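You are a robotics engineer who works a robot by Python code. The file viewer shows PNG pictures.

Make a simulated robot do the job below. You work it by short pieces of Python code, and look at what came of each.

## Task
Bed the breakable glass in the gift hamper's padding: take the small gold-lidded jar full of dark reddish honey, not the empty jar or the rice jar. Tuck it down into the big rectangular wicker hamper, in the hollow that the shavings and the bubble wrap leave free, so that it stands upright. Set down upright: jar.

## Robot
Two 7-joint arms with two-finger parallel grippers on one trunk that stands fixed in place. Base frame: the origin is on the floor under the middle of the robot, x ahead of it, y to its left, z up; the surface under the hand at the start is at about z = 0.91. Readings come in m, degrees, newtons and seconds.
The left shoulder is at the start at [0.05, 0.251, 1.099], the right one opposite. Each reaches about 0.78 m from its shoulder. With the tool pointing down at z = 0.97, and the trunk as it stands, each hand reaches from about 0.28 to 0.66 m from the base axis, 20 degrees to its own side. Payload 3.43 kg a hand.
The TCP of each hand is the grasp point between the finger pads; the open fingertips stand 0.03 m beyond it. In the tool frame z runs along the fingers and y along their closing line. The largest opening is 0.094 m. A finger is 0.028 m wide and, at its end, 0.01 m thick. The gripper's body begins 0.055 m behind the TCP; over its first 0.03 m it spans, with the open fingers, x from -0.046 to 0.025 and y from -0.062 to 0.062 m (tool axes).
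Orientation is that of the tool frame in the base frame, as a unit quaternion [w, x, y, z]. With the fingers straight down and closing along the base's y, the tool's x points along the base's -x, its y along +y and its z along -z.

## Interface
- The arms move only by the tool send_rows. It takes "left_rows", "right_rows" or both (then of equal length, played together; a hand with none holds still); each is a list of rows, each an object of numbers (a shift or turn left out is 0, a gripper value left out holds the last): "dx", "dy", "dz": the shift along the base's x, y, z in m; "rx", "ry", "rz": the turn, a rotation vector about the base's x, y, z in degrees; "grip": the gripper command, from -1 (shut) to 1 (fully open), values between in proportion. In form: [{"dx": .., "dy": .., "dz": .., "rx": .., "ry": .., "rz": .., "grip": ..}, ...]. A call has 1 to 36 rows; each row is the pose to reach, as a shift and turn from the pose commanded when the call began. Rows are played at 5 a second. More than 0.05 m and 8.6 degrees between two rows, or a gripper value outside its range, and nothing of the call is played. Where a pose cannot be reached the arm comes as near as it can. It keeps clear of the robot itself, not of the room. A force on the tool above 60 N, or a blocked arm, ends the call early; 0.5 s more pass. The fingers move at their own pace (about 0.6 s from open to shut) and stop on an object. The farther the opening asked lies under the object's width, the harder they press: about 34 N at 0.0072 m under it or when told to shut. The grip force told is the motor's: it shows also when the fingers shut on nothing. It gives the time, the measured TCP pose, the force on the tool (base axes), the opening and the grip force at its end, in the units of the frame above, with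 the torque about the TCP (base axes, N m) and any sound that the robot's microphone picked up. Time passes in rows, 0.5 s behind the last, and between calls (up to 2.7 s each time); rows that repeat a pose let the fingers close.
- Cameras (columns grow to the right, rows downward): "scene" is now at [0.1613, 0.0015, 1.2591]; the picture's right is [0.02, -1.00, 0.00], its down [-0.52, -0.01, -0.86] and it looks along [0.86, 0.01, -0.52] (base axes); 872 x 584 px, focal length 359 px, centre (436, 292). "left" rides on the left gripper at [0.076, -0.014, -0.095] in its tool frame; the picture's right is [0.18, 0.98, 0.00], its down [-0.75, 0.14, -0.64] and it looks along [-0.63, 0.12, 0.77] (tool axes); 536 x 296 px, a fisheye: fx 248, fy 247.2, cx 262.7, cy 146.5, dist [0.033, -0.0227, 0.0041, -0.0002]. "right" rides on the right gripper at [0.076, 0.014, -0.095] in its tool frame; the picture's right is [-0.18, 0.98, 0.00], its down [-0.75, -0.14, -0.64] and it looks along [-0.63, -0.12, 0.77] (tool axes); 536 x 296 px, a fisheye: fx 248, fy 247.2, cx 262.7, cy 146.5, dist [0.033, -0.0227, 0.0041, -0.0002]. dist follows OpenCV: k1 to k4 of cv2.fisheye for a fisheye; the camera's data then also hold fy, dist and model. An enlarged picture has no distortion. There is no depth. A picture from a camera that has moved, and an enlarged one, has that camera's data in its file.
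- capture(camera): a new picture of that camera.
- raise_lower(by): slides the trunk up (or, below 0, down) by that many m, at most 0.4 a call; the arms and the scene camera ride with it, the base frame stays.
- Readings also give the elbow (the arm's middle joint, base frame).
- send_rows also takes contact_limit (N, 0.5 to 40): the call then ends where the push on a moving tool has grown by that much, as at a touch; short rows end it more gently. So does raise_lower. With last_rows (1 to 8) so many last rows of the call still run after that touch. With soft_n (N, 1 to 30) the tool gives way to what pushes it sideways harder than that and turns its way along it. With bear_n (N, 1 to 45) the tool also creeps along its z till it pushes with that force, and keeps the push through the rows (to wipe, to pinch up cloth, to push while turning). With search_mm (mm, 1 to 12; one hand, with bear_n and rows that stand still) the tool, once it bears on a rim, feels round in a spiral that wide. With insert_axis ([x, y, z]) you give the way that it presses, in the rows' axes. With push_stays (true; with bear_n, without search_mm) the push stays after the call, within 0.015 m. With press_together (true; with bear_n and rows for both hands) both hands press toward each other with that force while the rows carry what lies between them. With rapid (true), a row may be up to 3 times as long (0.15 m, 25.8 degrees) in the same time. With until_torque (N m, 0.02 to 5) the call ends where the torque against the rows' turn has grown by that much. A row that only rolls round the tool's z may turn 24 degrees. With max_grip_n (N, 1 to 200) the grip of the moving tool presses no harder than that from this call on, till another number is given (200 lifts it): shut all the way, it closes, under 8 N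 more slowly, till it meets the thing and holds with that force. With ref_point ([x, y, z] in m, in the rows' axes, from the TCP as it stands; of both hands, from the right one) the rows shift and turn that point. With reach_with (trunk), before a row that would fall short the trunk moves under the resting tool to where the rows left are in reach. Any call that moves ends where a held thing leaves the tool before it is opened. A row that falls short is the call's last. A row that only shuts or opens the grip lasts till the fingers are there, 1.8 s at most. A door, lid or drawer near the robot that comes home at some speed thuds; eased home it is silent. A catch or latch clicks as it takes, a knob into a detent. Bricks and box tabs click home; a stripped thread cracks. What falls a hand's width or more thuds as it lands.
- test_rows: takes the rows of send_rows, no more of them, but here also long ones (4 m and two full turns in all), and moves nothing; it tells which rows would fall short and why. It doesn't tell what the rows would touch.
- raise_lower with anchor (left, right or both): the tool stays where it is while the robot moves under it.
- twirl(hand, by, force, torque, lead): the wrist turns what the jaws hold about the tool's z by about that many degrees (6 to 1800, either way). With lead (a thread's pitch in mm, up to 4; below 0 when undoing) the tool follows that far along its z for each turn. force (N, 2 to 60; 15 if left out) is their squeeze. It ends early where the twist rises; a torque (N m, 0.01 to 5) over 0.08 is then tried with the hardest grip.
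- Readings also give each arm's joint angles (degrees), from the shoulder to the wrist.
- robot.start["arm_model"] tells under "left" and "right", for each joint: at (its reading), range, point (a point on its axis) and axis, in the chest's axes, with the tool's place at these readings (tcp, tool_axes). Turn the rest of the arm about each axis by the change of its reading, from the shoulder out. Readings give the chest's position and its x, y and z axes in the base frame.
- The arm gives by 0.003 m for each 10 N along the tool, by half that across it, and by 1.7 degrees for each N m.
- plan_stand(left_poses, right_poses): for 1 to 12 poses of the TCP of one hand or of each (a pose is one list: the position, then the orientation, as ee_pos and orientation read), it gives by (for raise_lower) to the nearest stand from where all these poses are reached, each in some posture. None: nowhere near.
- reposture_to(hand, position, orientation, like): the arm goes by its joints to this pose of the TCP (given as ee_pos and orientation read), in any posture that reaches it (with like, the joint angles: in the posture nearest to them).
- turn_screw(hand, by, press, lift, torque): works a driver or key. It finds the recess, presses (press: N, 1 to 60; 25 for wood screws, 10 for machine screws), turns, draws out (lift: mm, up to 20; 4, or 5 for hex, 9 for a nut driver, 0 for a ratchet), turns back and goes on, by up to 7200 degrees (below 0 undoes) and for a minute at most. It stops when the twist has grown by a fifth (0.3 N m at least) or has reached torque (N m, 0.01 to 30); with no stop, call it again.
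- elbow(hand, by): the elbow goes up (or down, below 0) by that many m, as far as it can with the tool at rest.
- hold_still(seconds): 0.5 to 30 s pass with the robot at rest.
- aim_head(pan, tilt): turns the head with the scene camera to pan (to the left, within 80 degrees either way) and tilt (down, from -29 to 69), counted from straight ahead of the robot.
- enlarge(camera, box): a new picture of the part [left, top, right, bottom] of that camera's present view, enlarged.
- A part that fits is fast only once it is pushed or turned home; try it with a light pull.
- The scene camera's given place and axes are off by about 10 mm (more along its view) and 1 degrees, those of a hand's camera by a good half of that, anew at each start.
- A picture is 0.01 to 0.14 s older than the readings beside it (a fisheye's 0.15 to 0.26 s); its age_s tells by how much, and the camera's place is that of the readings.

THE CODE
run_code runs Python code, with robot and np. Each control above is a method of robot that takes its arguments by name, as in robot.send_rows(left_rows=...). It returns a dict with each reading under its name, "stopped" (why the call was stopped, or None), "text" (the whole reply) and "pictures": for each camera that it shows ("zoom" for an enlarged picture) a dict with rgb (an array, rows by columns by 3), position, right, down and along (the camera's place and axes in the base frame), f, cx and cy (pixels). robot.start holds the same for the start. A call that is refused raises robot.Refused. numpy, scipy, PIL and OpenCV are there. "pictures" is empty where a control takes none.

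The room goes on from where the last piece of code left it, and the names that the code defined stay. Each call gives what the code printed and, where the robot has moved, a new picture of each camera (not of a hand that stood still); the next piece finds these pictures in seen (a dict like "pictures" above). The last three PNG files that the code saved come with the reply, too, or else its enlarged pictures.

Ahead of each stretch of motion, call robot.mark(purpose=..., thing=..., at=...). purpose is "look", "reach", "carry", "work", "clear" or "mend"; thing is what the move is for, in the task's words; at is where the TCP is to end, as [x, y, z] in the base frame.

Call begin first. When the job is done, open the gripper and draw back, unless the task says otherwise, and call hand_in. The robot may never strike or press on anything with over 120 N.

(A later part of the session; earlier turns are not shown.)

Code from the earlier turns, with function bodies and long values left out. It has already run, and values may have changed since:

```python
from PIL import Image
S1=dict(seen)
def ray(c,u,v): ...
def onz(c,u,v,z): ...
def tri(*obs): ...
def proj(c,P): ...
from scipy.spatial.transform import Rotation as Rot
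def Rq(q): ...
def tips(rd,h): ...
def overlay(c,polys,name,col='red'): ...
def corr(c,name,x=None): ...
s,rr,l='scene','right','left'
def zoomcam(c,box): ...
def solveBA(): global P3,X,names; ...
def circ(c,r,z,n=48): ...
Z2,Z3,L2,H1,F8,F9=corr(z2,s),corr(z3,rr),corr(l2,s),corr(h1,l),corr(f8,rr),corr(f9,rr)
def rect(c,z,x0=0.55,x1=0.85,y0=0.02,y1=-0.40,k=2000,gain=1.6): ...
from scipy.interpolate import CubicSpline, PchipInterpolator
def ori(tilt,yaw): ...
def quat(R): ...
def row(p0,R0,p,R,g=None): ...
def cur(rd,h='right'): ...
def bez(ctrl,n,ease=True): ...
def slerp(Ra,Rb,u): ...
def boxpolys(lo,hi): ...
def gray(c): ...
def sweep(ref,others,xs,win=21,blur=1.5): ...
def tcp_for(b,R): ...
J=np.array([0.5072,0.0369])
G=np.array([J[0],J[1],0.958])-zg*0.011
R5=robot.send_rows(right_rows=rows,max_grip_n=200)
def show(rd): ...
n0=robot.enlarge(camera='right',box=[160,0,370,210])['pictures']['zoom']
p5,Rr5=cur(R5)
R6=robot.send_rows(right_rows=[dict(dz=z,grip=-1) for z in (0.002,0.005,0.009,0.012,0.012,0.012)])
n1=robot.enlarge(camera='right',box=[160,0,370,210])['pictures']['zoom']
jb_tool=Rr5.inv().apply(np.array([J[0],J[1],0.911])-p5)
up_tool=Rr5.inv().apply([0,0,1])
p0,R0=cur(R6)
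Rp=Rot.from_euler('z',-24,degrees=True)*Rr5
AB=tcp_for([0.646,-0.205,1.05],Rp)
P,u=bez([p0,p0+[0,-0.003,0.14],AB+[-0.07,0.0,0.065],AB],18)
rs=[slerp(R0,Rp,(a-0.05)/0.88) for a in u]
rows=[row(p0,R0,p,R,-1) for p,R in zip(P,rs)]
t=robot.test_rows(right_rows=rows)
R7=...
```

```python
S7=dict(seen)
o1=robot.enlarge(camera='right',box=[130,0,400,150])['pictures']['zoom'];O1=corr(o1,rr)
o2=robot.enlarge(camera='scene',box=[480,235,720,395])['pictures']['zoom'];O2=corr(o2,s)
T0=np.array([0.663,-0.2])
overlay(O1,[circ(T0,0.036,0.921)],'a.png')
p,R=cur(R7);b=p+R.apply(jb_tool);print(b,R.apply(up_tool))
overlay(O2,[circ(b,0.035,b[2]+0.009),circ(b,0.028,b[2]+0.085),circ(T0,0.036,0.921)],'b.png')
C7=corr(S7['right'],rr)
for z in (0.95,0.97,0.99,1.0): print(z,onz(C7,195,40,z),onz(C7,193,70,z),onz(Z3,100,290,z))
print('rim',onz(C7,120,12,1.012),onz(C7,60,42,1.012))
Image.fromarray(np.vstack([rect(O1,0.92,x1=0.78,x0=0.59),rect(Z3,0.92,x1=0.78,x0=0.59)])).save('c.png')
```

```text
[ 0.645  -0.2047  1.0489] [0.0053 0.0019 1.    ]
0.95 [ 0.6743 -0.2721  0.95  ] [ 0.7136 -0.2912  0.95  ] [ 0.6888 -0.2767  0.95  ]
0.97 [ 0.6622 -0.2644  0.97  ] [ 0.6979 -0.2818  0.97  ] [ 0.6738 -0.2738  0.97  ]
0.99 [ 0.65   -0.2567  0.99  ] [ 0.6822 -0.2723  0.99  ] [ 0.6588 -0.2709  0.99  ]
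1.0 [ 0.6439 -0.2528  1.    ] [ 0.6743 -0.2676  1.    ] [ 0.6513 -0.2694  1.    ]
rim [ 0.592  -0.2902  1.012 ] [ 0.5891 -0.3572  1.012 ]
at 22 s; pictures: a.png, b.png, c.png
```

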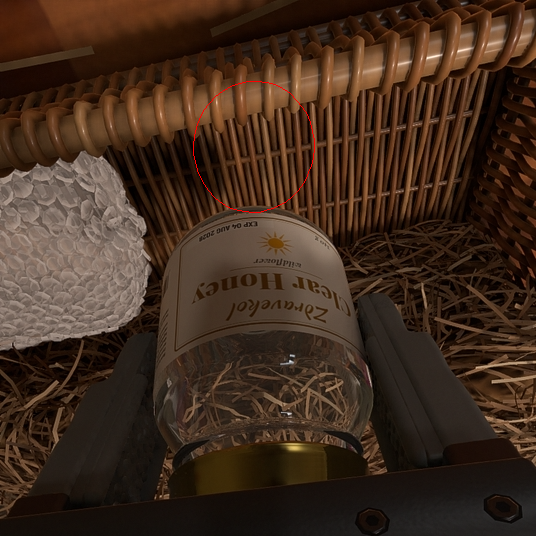

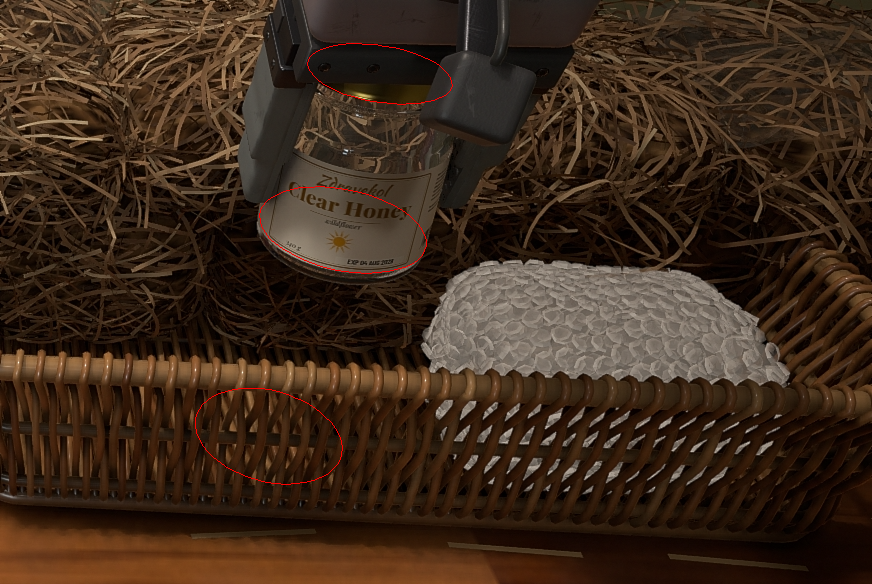

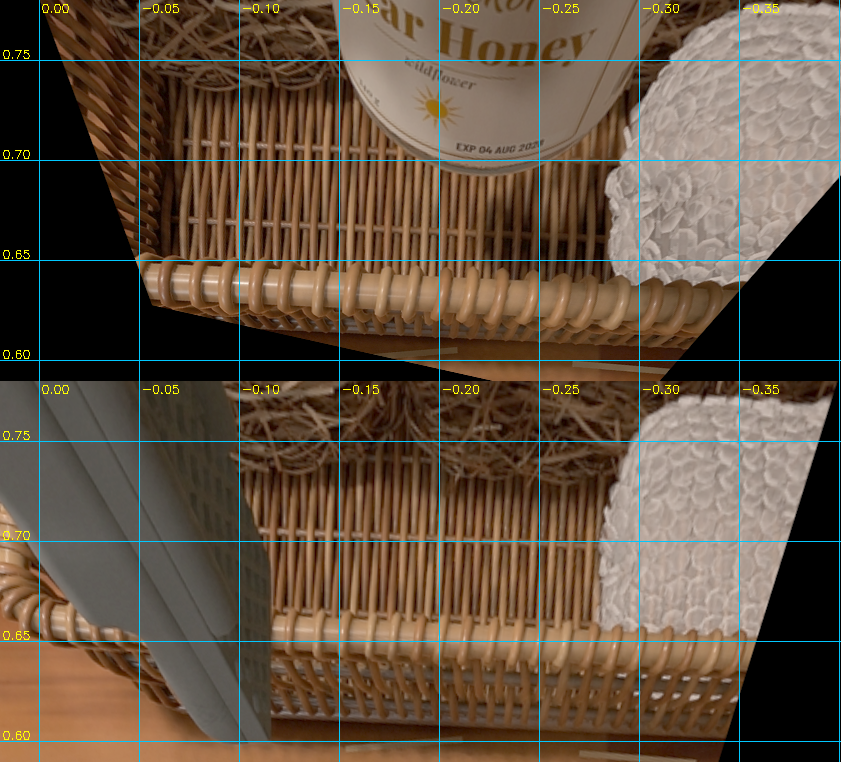

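```python
p0,R0=cur(R7)
zs=np.array([0.905,0.93,0.96,1.0,1.025,1.0489]);xs=np.array([0.664,0.664,0.657,0.652,0.650,0.645]);ys=np.array([-0.2,-0.2,-0.201,-0.203,-0.204,-0.2047])
zz=np.linspace(1.0489,0.911,29)[1:]
B=np.stack([PchipInterpolator(zs,xs)(zz),PchipInterpolator(zs,ys)(zz),zz],1)
rows=[row(p0,R0,tcp_for(b,slerp(R0,Rp,(i+1)/8)),slerp(R0,Rp,(i+1)/8),-1) for i,b in enumerate(B)]
t=robot.test_rows(right_rows=rows);print(t['text'])
if 'every row' in t['text']:
    robot.mark(purpose="carry",thing="small gold-lidded honey jar",at=[float(v) for v in tcp_for([0.664,-0.2,0.919],Rp)])
    R8=robot.send_rows(right_rows=rows,contact_limit=3.5);show(R8)
    p,R=cur(R8);print(p+R.apply(jb_tool),R.apply(up_tool))
```

```text
every row is in reach
time_s: 27.7
right_ee_pos: [0.6605, -0.2022, 0.9777]
right_orientation: [0.176, 0.019, 0.984, -0.002]
right_wrist_force: [0.0, 0.2, -1.9]
right_moment: [0.01, -0.02, -0.02]
right_opening: 0.0714
right_finger_force: 33.9
right_joint angles: [87.5, 18.5, -97.1, 49.0, -98.4, 65.6, -144.0]
right_elbow: [0.3394, -0.3281, 1.1943]
right joints allow a turn about the tool's z of: [320.0, -20.0]
stopped in row 28 (right hand): the force on the tool changed by as much as was asked; the commanded pose now lies on the row's line, as far along as the tool got
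[ 0.6646 -0.2022  0.9194] [-0.0009  0.0002  1.    ]
at 28 s; pictures: scene, right
```

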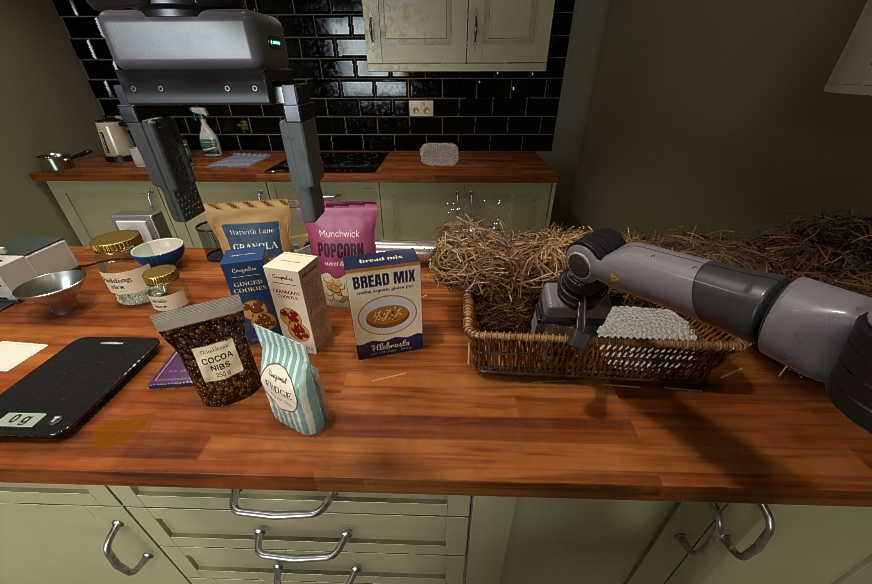

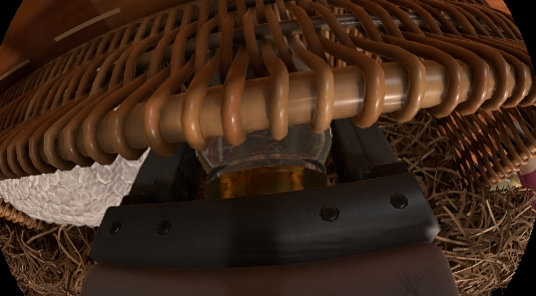

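```python
robot.mark(purpose="carry",thing="small gold-lidded honey jar",at=[0.6605,-0.202,0.976])
R9=robot.send_rows(right_rows=[dict(dz=z,grip=-1) for z in (-0.0008,-0.0015,-0.0015)]);show(R9)
p,R=cur(R9);print(p+R.apply(jb_tool),R.apply(up_tool))
n2=robot.enlarge(camera='right',box=[160,0,370,210])['pictures']['zoom']
Image.fromarray((255*(np.hstack([n1['rgb'],n2['rgb']])/255.)**0.6).astype('uint8')).save('a.png')
```

```text
time_s: 28.3
right_ee_pos: [0.6591, -0.1998, 0.9794]
right_orientation: [0.178, 0.021, 0.984, -0.001]
right_wrist_force: [0.2, -0.7, 0.9]
right_moment: [0.07, -0.04, -0.05]
right_opening: 0.0714
right_finger_force: 34.3
right_joint angles: [87.4, 18.5, -97.2, 49.2, -98.5, 65.4, -143.7]
right_elbow: [0.3368, -0.3275, 1.1947]
right joints allow a turn about the tool's z of: [320.0, -20.0]
[ 0.6634 -0.1997  0.9211] [-0.0049 -0.0024  1.    ]
at 28 s; pictures: scene, a.png
```

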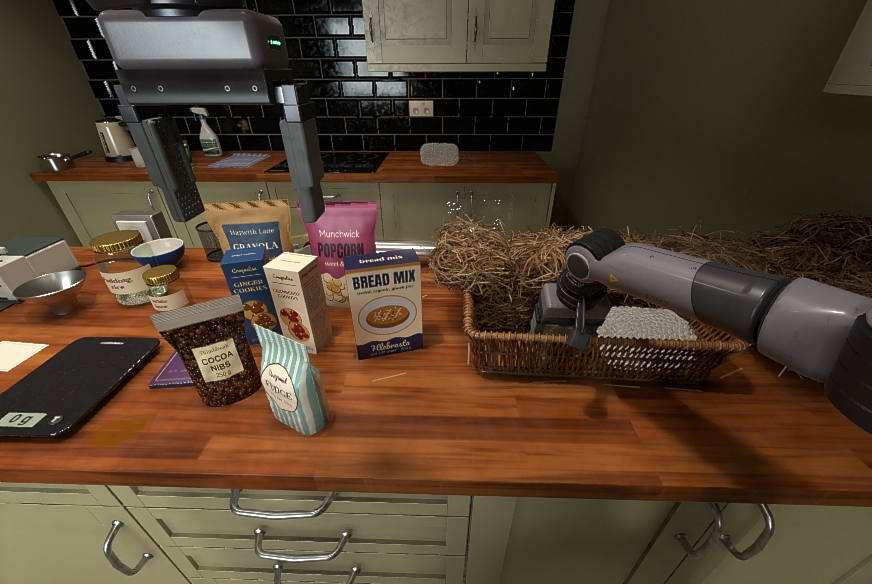

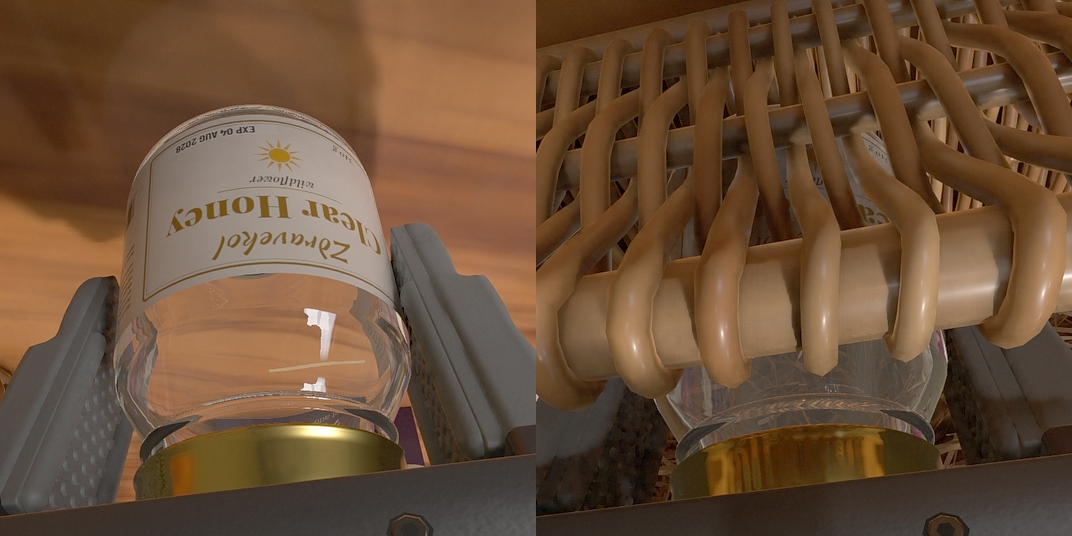

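```python
p0,R0=cur(R9);zt=R0.apply([0,0,1])
END=np.array([0.53,-0.26,1.19])
P,u=bez([p0,p0-zt*0.09,p0-zt*0.16,p0-zt*0.19,END],13)
print(np.array([R0.inv().apply(p-p0) for p in P]))
rows=[dict(grip=0.88)]*2+[row(p0,R0,p,R0,0.88 if a<0.5 else 1) for p,a in zip(P,u)]
t=robot.test_rows(right_rows=rows);print(t['text'])
if 'every row' in t['text']:
    robot.mark(purpose="clear",thing="small gold-lidded honey jar",at=[float(v) for v in END])
    R10=robot.send_rows(right_rows=rows);show(R10)
```

```text
[[ 0.     -0.     -0.0046]
 [ 0.     -0.     -0.0173]
 [ 0.     -0.     -0.0366]
 [ 0.     -0.0001 -0.0612]
 [ 0.0003 -0.0004 -0.0894]
 [ 0.0011 -0.0015 -0.1199]
 [ 0.0034 -0.0049 -0.1508]
 [ 0.0089 -0.0129 -0.1796]
 [ 0.0179 -0.0258 -0.203 ]
 [ 0.0278 -0.0402 -0.2201]
 [ 0.0365 -0.0527 -0.2321]
 [ 0.0424 -0.0612 -0.2394]
 [ 0.0446 -0.0644 -0.2419]]
every row is in reach
time_s: 32.2
right_ee_pos: [0.5317, -0.2617, 1.189]
right_orientation: [0.175, 0.02, 0.984, -0.002]
right_wrist_force: [-0.5, -0.3, 0.1]
right_moment: [0.02, 0.01, -0.04]
right_opening: 0.0934
right_finger_force: 0.2
right_joint angles: [110.5, 44.8, -89.6, 89.4, -90.2, 91.0, -133.2]
right_elbow: [0.2585, -0.445, 1.2866]
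right joints allow a turn about the tool's z of: [300.0, -30.0]
at 32 s; pictures: scene, right
```

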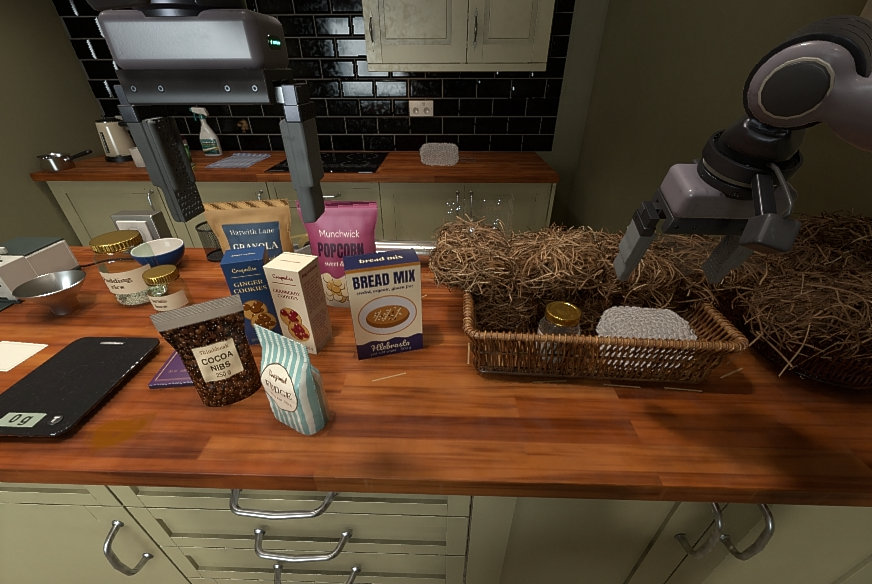

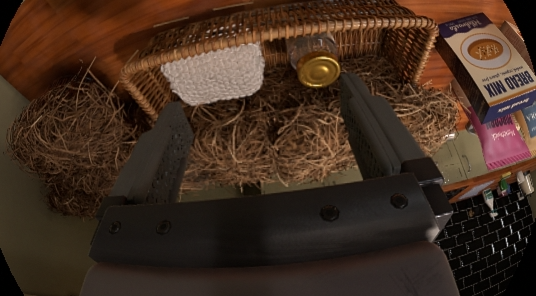

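```python
S10=dict(seen)
q1=robot.enlarge(camera='right',box=[245,0,375,120])['pictures']['zoom']
q2=robot.enlarge(camera='scene',box=[440,230,680,390])['pictures']['zoom']
b=np.array([0.6634,-0.1997,0.921])
mf=[circ(b,0.028,b[2]+0.098),circ(b,0.035,b[2]+0.059),circ(b,0.035,b[2]+0.009)]
overlay(corr(q1,rr),mf,'a.png');overlay(corr(q2,s),mf,'b.png')
d=np.abs(np.array(S10['scene']['rgb'],float)-np.array(S1['scene']['rgb'],float))
Image.fromarray(np.clip(d*3,0,255).astype('uint8')).save('c.png')
```

```text
at 32 s; pictures: a.png, b.png, c.png
```

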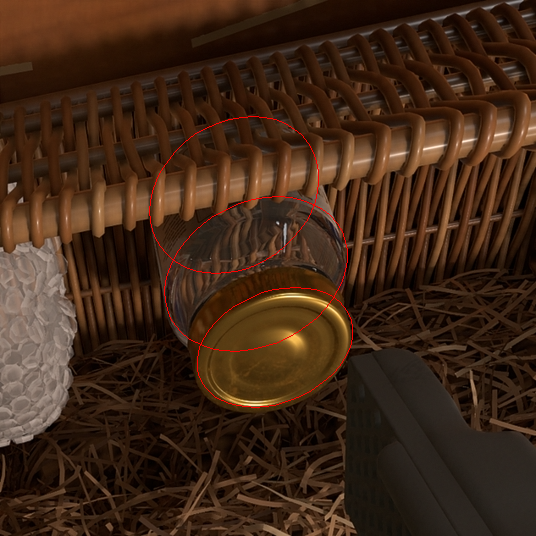

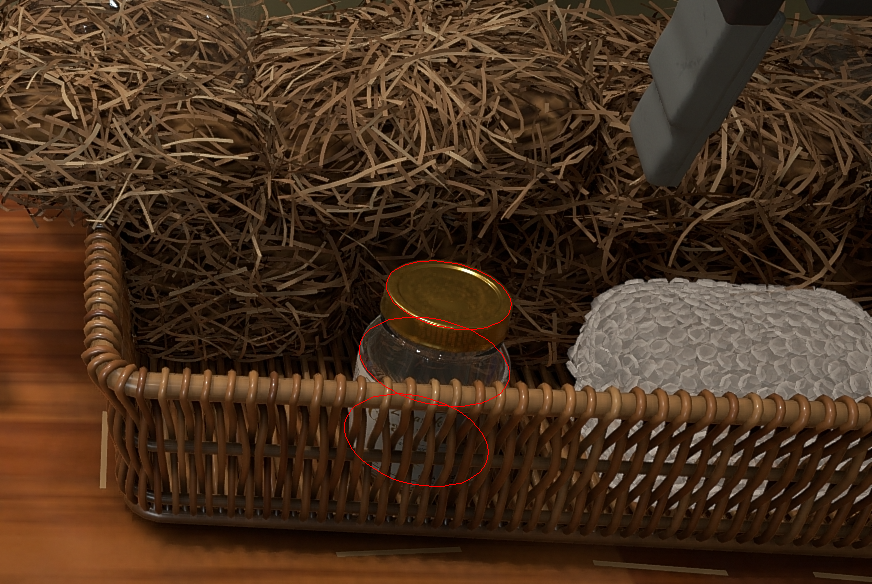

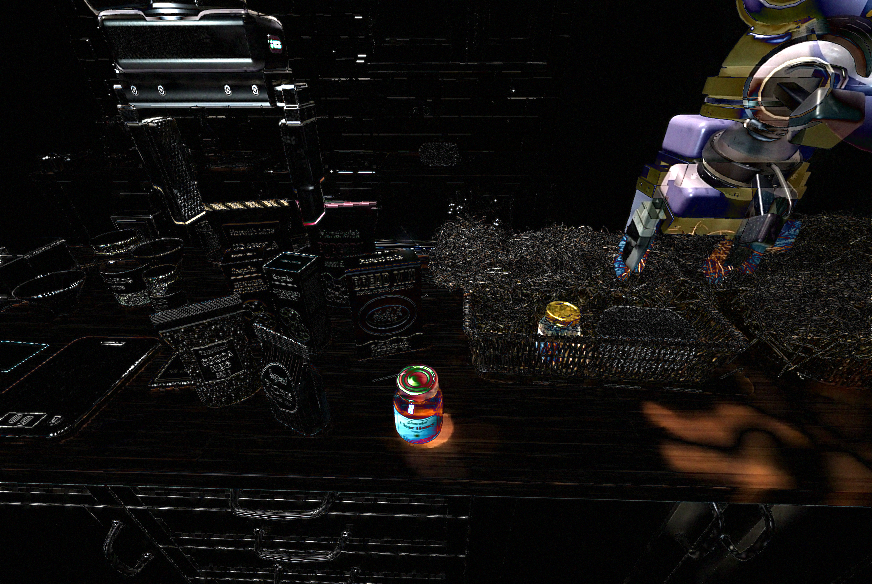

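Request:
hand_in()

```text
Handed in.
```

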